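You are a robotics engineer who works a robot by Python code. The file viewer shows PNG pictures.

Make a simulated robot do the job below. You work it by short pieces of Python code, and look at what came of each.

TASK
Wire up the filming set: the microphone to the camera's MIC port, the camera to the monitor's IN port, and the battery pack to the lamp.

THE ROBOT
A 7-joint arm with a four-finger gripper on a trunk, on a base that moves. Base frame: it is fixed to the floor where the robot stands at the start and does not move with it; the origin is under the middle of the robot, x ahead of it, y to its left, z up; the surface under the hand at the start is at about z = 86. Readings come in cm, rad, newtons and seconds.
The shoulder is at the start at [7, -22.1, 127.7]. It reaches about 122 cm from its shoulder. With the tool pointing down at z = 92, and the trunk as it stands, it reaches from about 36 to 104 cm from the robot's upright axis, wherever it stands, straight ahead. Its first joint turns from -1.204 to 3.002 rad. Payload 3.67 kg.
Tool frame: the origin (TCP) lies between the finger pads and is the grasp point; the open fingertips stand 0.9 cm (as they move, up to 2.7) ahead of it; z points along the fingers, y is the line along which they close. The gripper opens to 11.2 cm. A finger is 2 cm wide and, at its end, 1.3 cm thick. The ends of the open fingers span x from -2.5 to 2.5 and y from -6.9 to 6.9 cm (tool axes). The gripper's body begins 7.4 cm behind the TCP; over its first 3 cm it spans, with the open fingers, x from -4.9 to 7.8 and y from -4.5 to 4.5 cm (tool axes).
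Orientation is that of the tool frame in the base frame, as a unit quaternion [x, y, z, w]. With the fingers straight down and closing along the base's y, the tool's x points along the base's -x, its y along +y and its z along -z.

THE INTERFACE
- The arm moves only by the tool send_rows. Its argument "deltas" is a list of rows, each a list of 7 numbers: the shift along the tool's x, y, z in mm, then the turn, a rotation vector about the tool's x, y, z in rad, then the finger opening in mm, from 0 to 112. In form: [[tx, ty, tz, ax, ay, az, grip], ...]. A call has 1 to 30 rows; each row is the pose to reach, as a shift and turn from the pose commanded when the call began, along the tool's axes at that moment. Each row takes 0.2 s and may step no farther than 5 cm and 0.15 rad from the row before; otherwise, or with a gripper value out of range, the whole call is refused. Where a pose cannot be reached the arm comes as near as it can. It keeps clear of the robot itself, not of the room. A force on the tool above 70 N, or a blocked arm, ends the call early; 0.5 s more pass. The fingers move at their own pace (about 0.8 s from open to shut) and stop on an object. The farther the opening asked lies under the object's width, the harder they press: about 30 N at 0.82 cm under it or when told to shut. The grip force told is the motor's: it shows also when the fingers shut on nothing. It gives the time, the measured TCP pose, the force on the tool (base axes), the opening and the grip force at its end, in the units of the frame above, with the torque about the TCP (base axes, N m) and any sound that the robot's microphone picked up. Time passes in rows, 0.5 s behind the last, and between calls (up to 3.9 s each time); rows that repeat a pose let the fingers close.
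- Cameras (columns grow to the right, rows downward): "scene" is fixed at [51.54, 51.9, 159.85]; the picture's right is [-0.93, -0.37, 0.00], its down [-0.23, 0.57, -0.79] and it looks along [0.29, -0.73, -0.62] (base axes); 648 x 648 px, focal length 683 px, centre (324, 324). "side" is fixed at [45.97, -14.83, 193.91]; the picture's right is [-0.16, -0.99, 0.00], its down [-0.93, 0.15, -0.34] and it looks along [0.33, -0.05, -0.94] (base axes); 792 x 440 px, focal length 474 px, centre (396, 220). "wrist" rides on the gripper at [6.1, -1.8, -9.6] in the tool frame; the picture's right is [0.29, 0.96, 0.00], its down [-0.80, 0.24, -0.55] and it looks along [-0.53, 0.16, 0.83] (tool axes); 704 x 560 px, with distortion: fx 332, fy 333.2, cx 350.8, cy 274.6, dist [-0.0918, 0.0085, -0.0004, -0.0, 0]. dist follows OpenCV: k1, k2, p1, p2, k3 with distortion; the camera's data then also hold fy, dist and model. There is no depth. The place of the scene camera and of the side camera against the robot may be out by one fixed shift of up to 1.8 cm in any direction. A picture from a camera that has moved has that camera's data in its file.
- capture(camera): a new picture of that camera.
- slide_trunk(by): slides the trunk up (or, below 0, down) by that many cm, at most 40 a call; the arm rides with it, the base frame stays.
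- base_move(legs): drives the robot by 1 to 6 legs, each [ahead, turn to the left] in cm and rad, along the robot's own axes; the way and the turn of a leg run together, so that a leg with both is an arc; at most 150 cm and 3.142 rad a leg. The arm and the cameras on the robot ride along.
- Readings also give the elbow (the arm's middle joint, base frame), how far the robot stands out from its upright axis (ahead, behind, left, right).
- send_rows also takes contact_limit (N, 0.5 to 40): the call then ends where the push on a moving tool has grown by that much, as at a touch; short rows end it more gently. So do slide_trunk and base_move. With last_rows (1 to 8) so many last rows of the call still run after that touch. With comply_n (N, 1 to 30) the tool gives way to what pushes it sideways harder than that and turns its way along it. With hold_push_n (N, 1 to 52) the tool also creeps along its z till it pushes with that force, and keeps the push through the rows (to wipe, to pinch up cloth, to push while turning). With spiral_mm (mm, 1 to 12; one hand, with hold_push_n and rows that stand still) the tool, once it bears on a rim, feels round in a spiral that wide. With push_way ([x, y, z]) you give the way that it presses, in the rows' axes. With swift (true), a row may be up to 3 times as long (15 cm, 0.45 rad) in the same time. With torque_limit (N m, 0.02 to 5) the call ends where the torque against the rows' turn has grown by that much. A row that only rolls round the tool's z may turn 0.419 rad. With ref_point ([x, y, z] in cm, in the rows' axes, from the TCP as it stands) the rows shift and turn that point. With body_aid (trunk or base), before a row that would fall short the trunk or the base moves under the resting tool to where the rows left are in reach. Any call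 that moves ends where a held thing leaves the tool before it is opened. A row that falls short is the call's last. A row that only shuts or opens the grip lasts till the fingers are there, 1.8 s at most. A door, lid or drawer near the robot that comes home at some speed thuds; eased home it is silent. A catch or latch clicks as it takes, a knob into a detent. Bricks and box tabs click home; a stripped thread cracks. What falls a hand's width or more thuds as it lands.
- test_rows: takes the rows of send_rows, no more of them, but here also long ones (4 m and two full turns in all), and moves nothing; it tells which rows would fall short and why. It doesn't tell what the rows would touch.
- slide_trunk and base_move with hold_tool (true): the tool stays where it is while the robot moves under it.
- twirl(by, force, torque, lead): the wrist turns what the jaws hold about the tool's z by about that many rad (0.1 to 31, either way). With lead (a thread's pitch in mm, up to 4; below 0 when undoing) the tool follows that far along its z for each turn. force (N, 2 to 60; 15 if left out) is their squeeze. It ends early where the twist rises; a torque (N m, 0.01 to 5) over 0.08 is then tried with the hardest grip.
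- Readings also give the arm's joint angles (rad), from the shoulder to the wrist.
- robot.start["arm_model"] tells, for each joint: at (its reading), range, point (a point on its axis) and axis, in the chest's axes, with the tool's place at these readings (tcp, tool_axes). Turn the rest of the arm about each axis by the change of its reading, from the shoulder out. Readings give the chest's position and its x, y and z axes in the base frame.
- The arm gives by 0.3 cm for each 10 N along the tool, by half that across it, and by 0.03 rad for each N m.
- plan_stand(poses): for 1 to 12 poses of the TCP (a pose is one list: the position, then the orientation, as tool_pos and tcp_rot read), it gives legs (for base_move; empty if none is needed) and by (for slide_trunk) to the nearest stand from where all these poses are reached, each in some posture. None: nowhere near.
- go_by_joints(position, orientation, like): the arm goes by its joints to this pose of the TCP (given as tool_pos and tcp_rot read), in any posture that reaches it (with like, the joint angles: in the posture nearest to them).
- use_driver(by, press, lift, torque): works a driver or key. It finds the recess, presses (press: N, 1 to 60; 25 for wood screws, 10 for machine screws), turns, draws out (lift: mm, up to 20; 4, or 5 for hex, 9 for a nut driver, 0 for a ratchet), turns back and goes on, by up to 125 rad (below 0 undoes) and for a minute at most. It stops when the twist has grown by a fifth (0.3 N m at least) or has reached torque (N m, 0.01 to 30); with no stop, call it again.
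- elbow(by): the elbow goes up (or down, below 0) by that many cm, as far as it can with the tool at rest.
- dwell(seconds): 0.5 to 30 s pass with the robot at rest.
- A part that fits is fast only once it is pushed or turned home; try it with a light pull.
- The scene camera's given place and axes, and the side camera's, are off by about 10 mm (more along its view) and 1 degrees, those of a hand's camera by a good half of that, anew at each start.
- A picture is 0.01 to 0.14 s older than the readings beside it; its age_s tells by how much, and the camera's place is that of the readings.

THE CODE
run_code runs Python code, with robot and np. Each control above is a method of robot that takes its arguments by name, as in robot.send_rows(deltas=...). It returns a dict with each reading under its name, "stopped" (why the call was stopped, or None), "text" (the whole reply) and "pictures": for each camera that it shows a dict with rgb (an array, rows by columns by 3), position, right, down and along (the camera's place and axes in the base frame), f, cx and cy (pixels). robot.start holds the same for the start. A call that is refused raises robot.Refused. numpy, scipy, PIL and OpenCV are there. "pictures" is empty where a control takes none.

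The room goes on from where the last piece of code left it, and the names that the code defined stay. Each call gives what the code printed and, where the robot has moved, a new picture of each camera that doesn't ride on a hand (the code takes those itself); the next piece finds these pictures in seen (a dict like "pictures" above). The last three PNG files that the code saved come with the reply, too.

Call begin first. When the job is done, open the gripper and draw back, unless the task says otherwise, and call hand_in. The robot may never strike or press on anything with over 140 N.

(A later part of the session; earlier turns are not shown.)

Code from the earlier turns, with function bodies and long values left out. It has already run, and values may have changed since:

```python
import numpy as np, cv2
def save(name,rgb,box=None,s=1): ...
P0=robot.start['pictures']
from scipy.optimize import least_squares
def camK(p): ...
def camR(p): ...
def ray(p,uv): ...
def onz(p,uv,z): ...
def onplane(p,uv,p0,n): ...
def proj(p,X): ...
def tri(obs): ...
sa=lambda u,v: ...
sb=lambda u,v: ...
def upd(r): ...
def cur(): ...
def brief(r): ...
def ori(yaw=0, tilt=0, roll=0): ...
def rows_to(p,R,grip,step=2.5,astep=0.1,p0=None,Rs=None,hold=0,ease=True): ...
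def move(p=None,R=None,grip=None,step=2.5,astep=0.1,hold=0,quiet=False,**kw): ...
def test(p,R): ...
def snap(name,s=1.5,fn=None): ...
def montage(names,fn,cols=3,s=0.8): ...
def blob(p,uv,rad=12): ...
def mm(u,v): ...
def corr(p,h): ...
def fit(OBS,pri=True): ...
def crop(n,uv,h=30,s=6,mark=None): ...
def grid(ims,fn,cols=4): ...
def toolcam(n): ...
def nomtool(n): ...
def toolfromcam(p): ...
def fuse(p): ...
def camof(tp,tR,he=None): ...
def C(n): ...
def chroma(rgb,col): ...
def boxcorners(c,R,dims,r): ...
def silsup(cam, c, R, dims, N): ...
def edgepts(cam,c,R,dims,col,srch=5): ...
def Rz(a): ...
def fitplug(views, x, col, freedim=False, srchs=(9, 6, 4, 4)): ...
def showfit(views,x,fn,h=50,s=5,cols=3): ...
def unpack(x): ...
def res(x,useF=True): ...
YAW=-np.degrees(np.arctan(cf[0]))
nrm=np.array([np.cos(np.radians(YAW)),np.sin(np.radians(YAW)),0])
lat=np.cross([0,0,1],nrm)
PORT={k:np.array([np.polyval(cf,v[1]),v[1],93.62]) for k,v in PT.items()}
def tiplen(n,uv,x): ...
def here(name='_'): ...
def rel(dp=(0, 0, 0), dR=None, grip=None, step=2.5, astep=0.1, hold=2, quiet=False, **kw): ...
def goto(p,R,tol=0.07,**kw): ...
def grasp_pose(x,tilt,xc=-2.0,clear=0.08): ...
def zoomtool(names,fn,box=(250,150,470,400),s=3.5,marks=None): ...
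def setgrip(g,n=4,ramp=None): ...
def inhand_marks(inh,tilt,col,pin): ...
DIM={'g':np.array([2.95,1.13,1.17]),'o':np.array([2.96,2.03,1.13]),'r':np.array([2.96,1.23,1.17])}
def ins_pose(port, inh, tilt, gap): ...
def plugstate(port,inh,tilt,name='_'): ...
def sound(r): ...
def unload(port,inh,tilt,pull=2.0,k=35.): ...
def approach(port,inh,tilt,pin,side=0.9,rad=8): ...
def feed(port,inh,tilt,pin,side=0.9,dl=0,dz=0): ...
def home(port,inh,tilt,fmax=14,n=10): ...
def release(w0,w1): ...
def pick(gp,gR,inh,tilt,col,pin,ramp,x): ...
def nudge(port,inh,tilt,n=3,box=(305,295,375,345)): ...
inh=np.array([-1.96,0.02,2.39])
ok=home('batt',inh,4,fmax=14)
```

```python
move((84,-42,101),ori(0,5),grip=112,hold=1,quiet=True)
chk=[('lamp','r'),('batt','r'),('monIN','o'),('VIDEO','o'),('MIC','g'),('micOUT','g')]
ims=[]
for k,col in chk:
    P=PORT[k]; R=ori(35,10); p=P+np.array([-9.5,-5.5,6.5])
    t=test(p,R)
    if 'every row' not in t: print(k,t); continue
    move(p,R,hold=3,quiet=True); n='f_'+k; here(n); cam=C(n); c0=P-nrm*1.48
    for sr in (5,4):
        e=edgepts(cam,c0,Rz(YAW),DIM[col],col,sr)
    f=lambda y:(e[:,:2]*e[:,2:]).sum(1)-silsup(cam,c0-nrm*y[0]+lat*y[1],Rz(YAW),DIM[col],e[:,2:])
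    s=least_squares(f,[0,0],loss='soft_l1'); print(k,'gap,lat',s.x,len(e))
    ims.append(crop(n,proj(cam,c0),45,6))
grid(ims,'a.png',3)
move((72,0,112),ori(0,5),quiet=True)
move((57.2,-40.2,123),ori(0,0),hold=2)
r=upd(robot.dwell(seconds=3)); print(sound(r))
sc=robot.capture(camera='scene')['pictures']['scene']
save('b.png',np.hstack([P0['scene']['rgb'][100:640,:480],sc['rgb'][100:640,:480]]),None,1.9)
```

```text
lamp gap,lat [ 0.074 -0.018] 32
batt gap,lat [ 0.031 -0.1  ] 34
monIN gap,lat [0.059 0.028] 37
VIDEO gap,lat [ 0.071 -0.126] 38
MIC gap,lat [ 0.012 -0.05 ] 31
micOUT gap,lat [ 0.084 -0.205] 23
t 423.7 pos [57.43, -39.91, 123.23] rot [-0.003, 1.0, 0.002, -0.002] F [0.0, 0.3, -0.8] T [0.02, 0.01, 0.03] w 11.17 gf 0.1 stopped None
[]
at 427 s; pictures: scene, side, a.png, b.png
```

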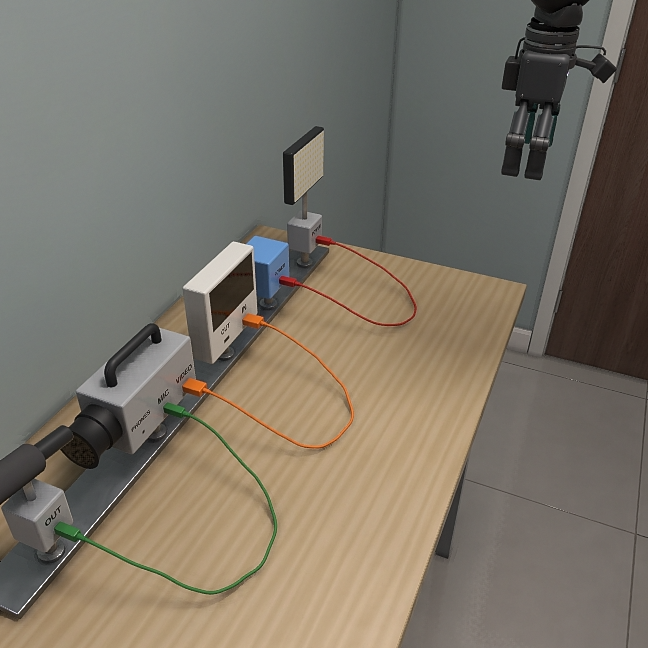

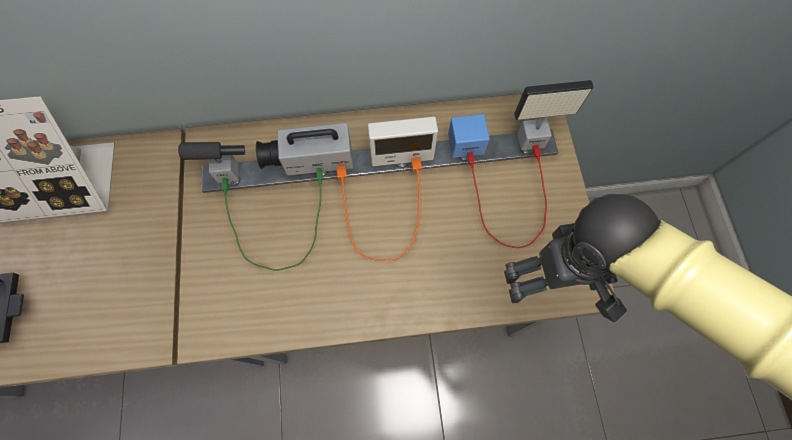

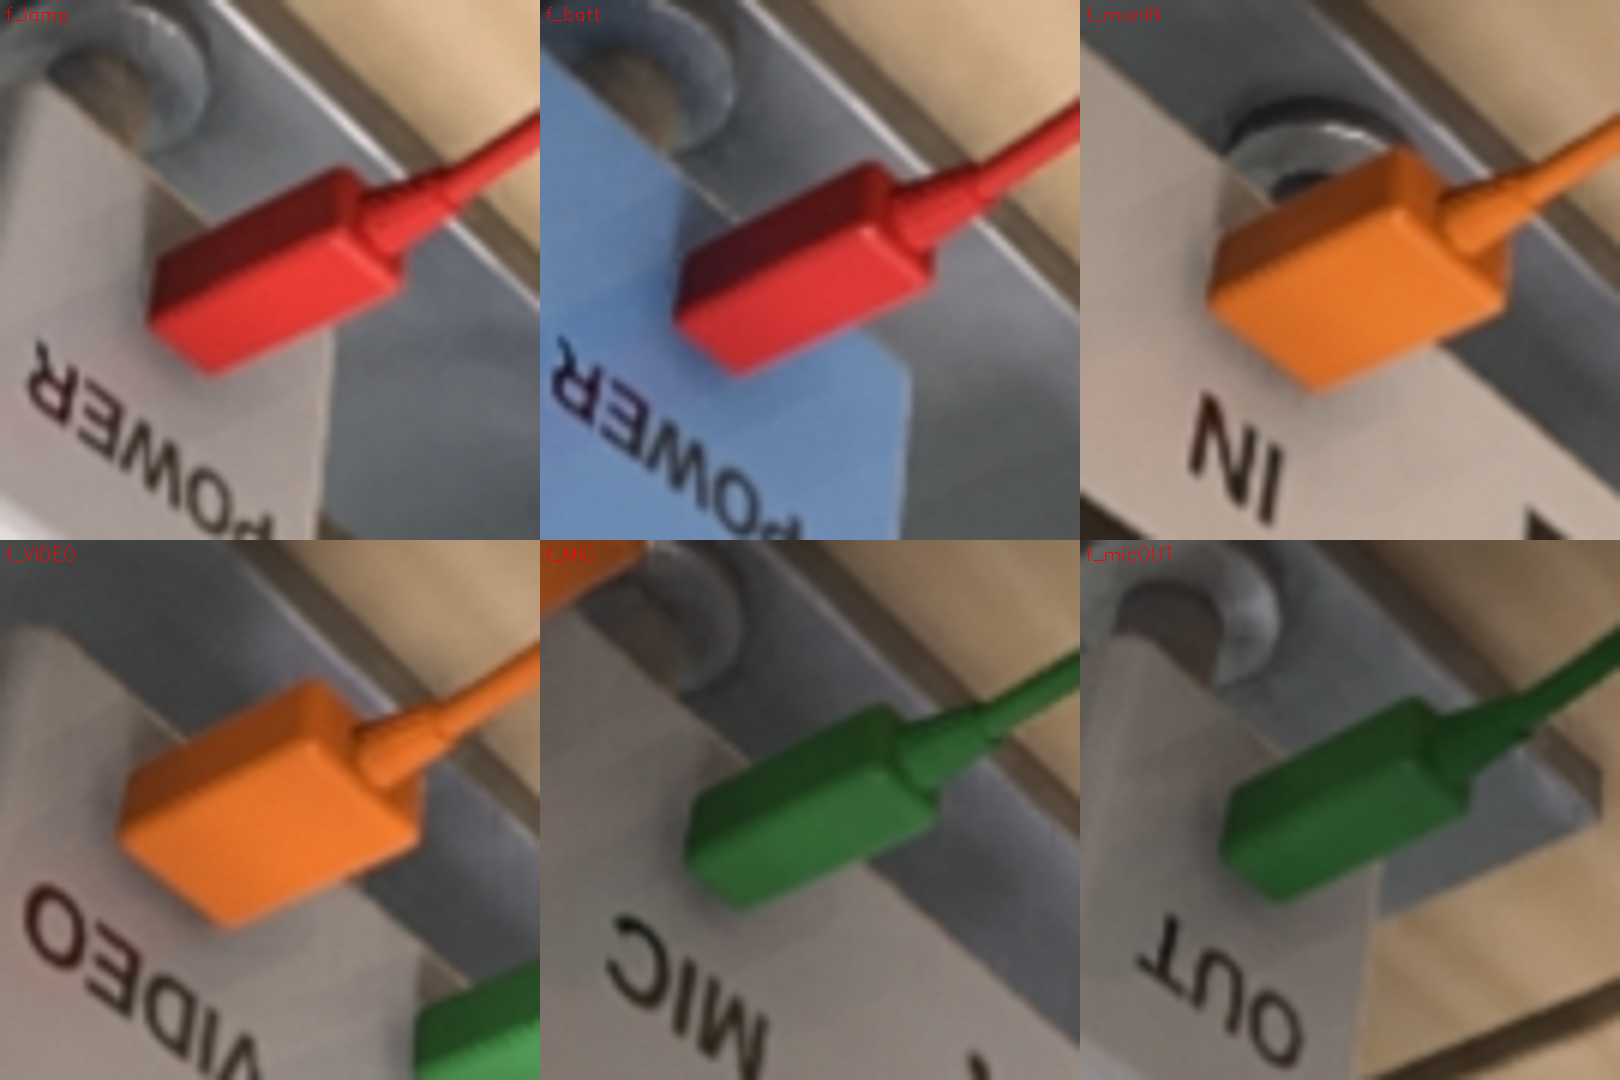

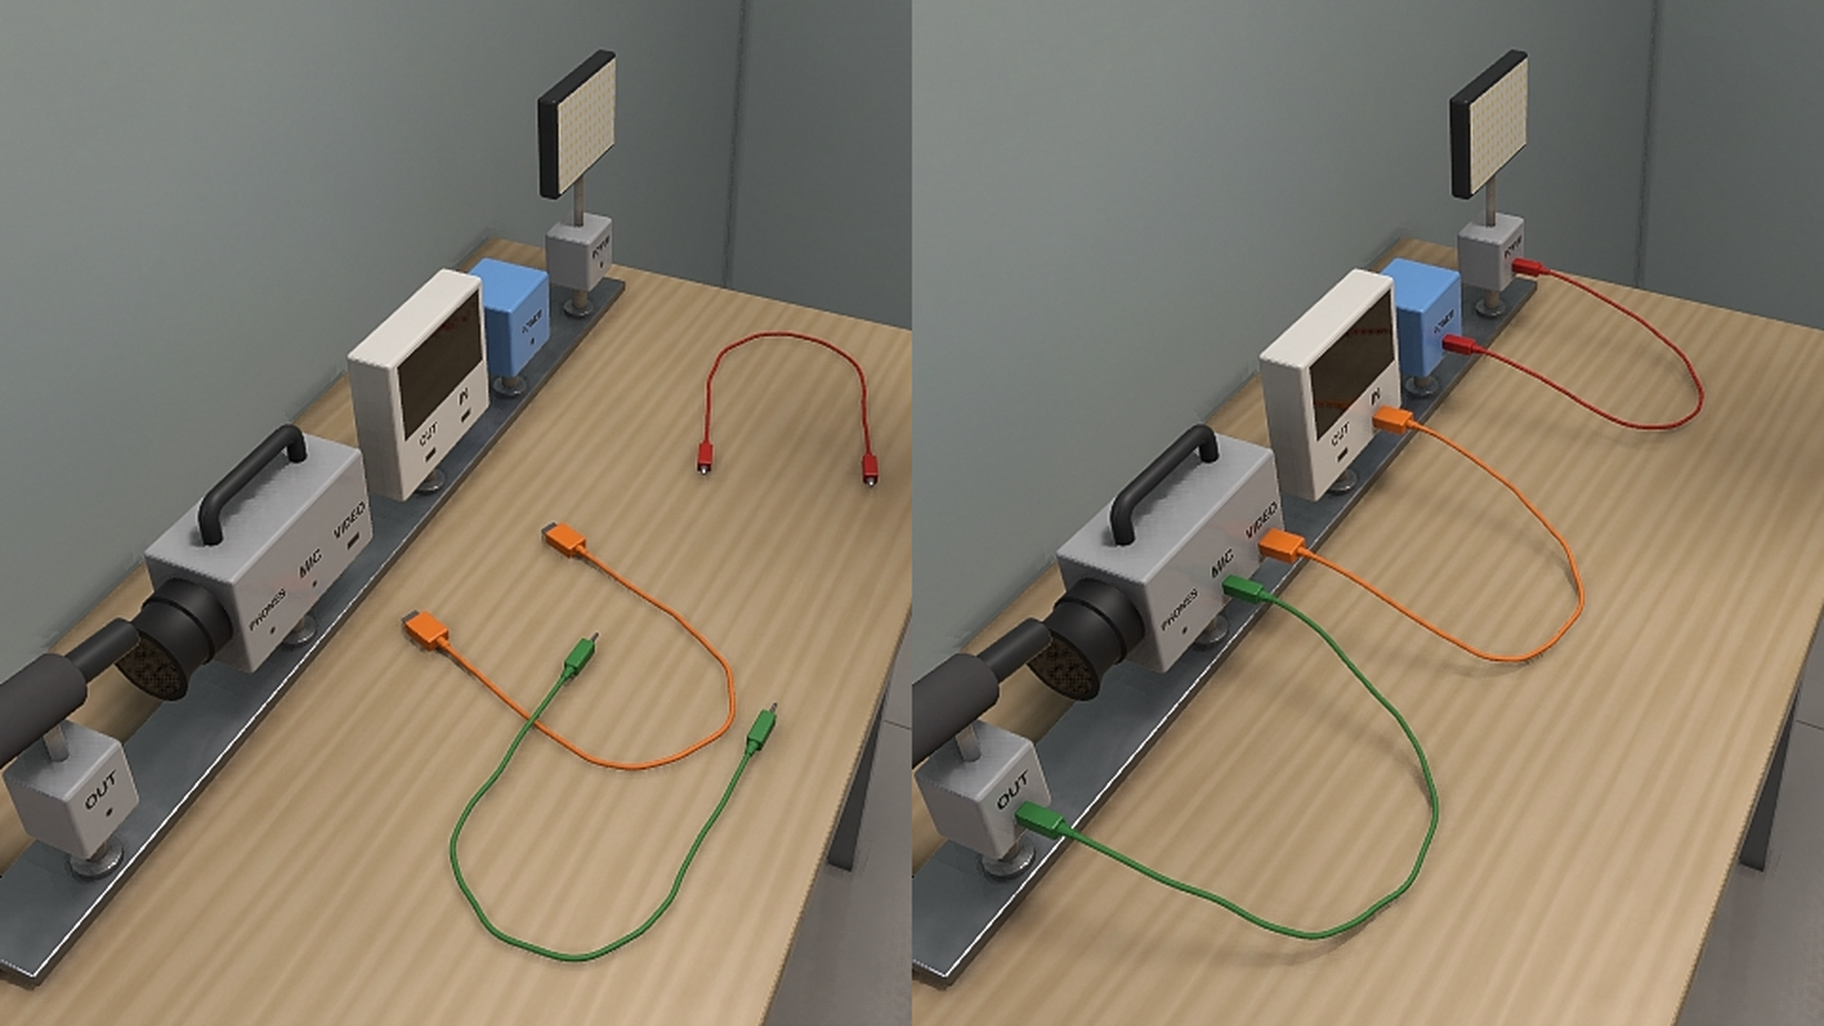

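Request:
hand_in()

```text
Handed in.
```

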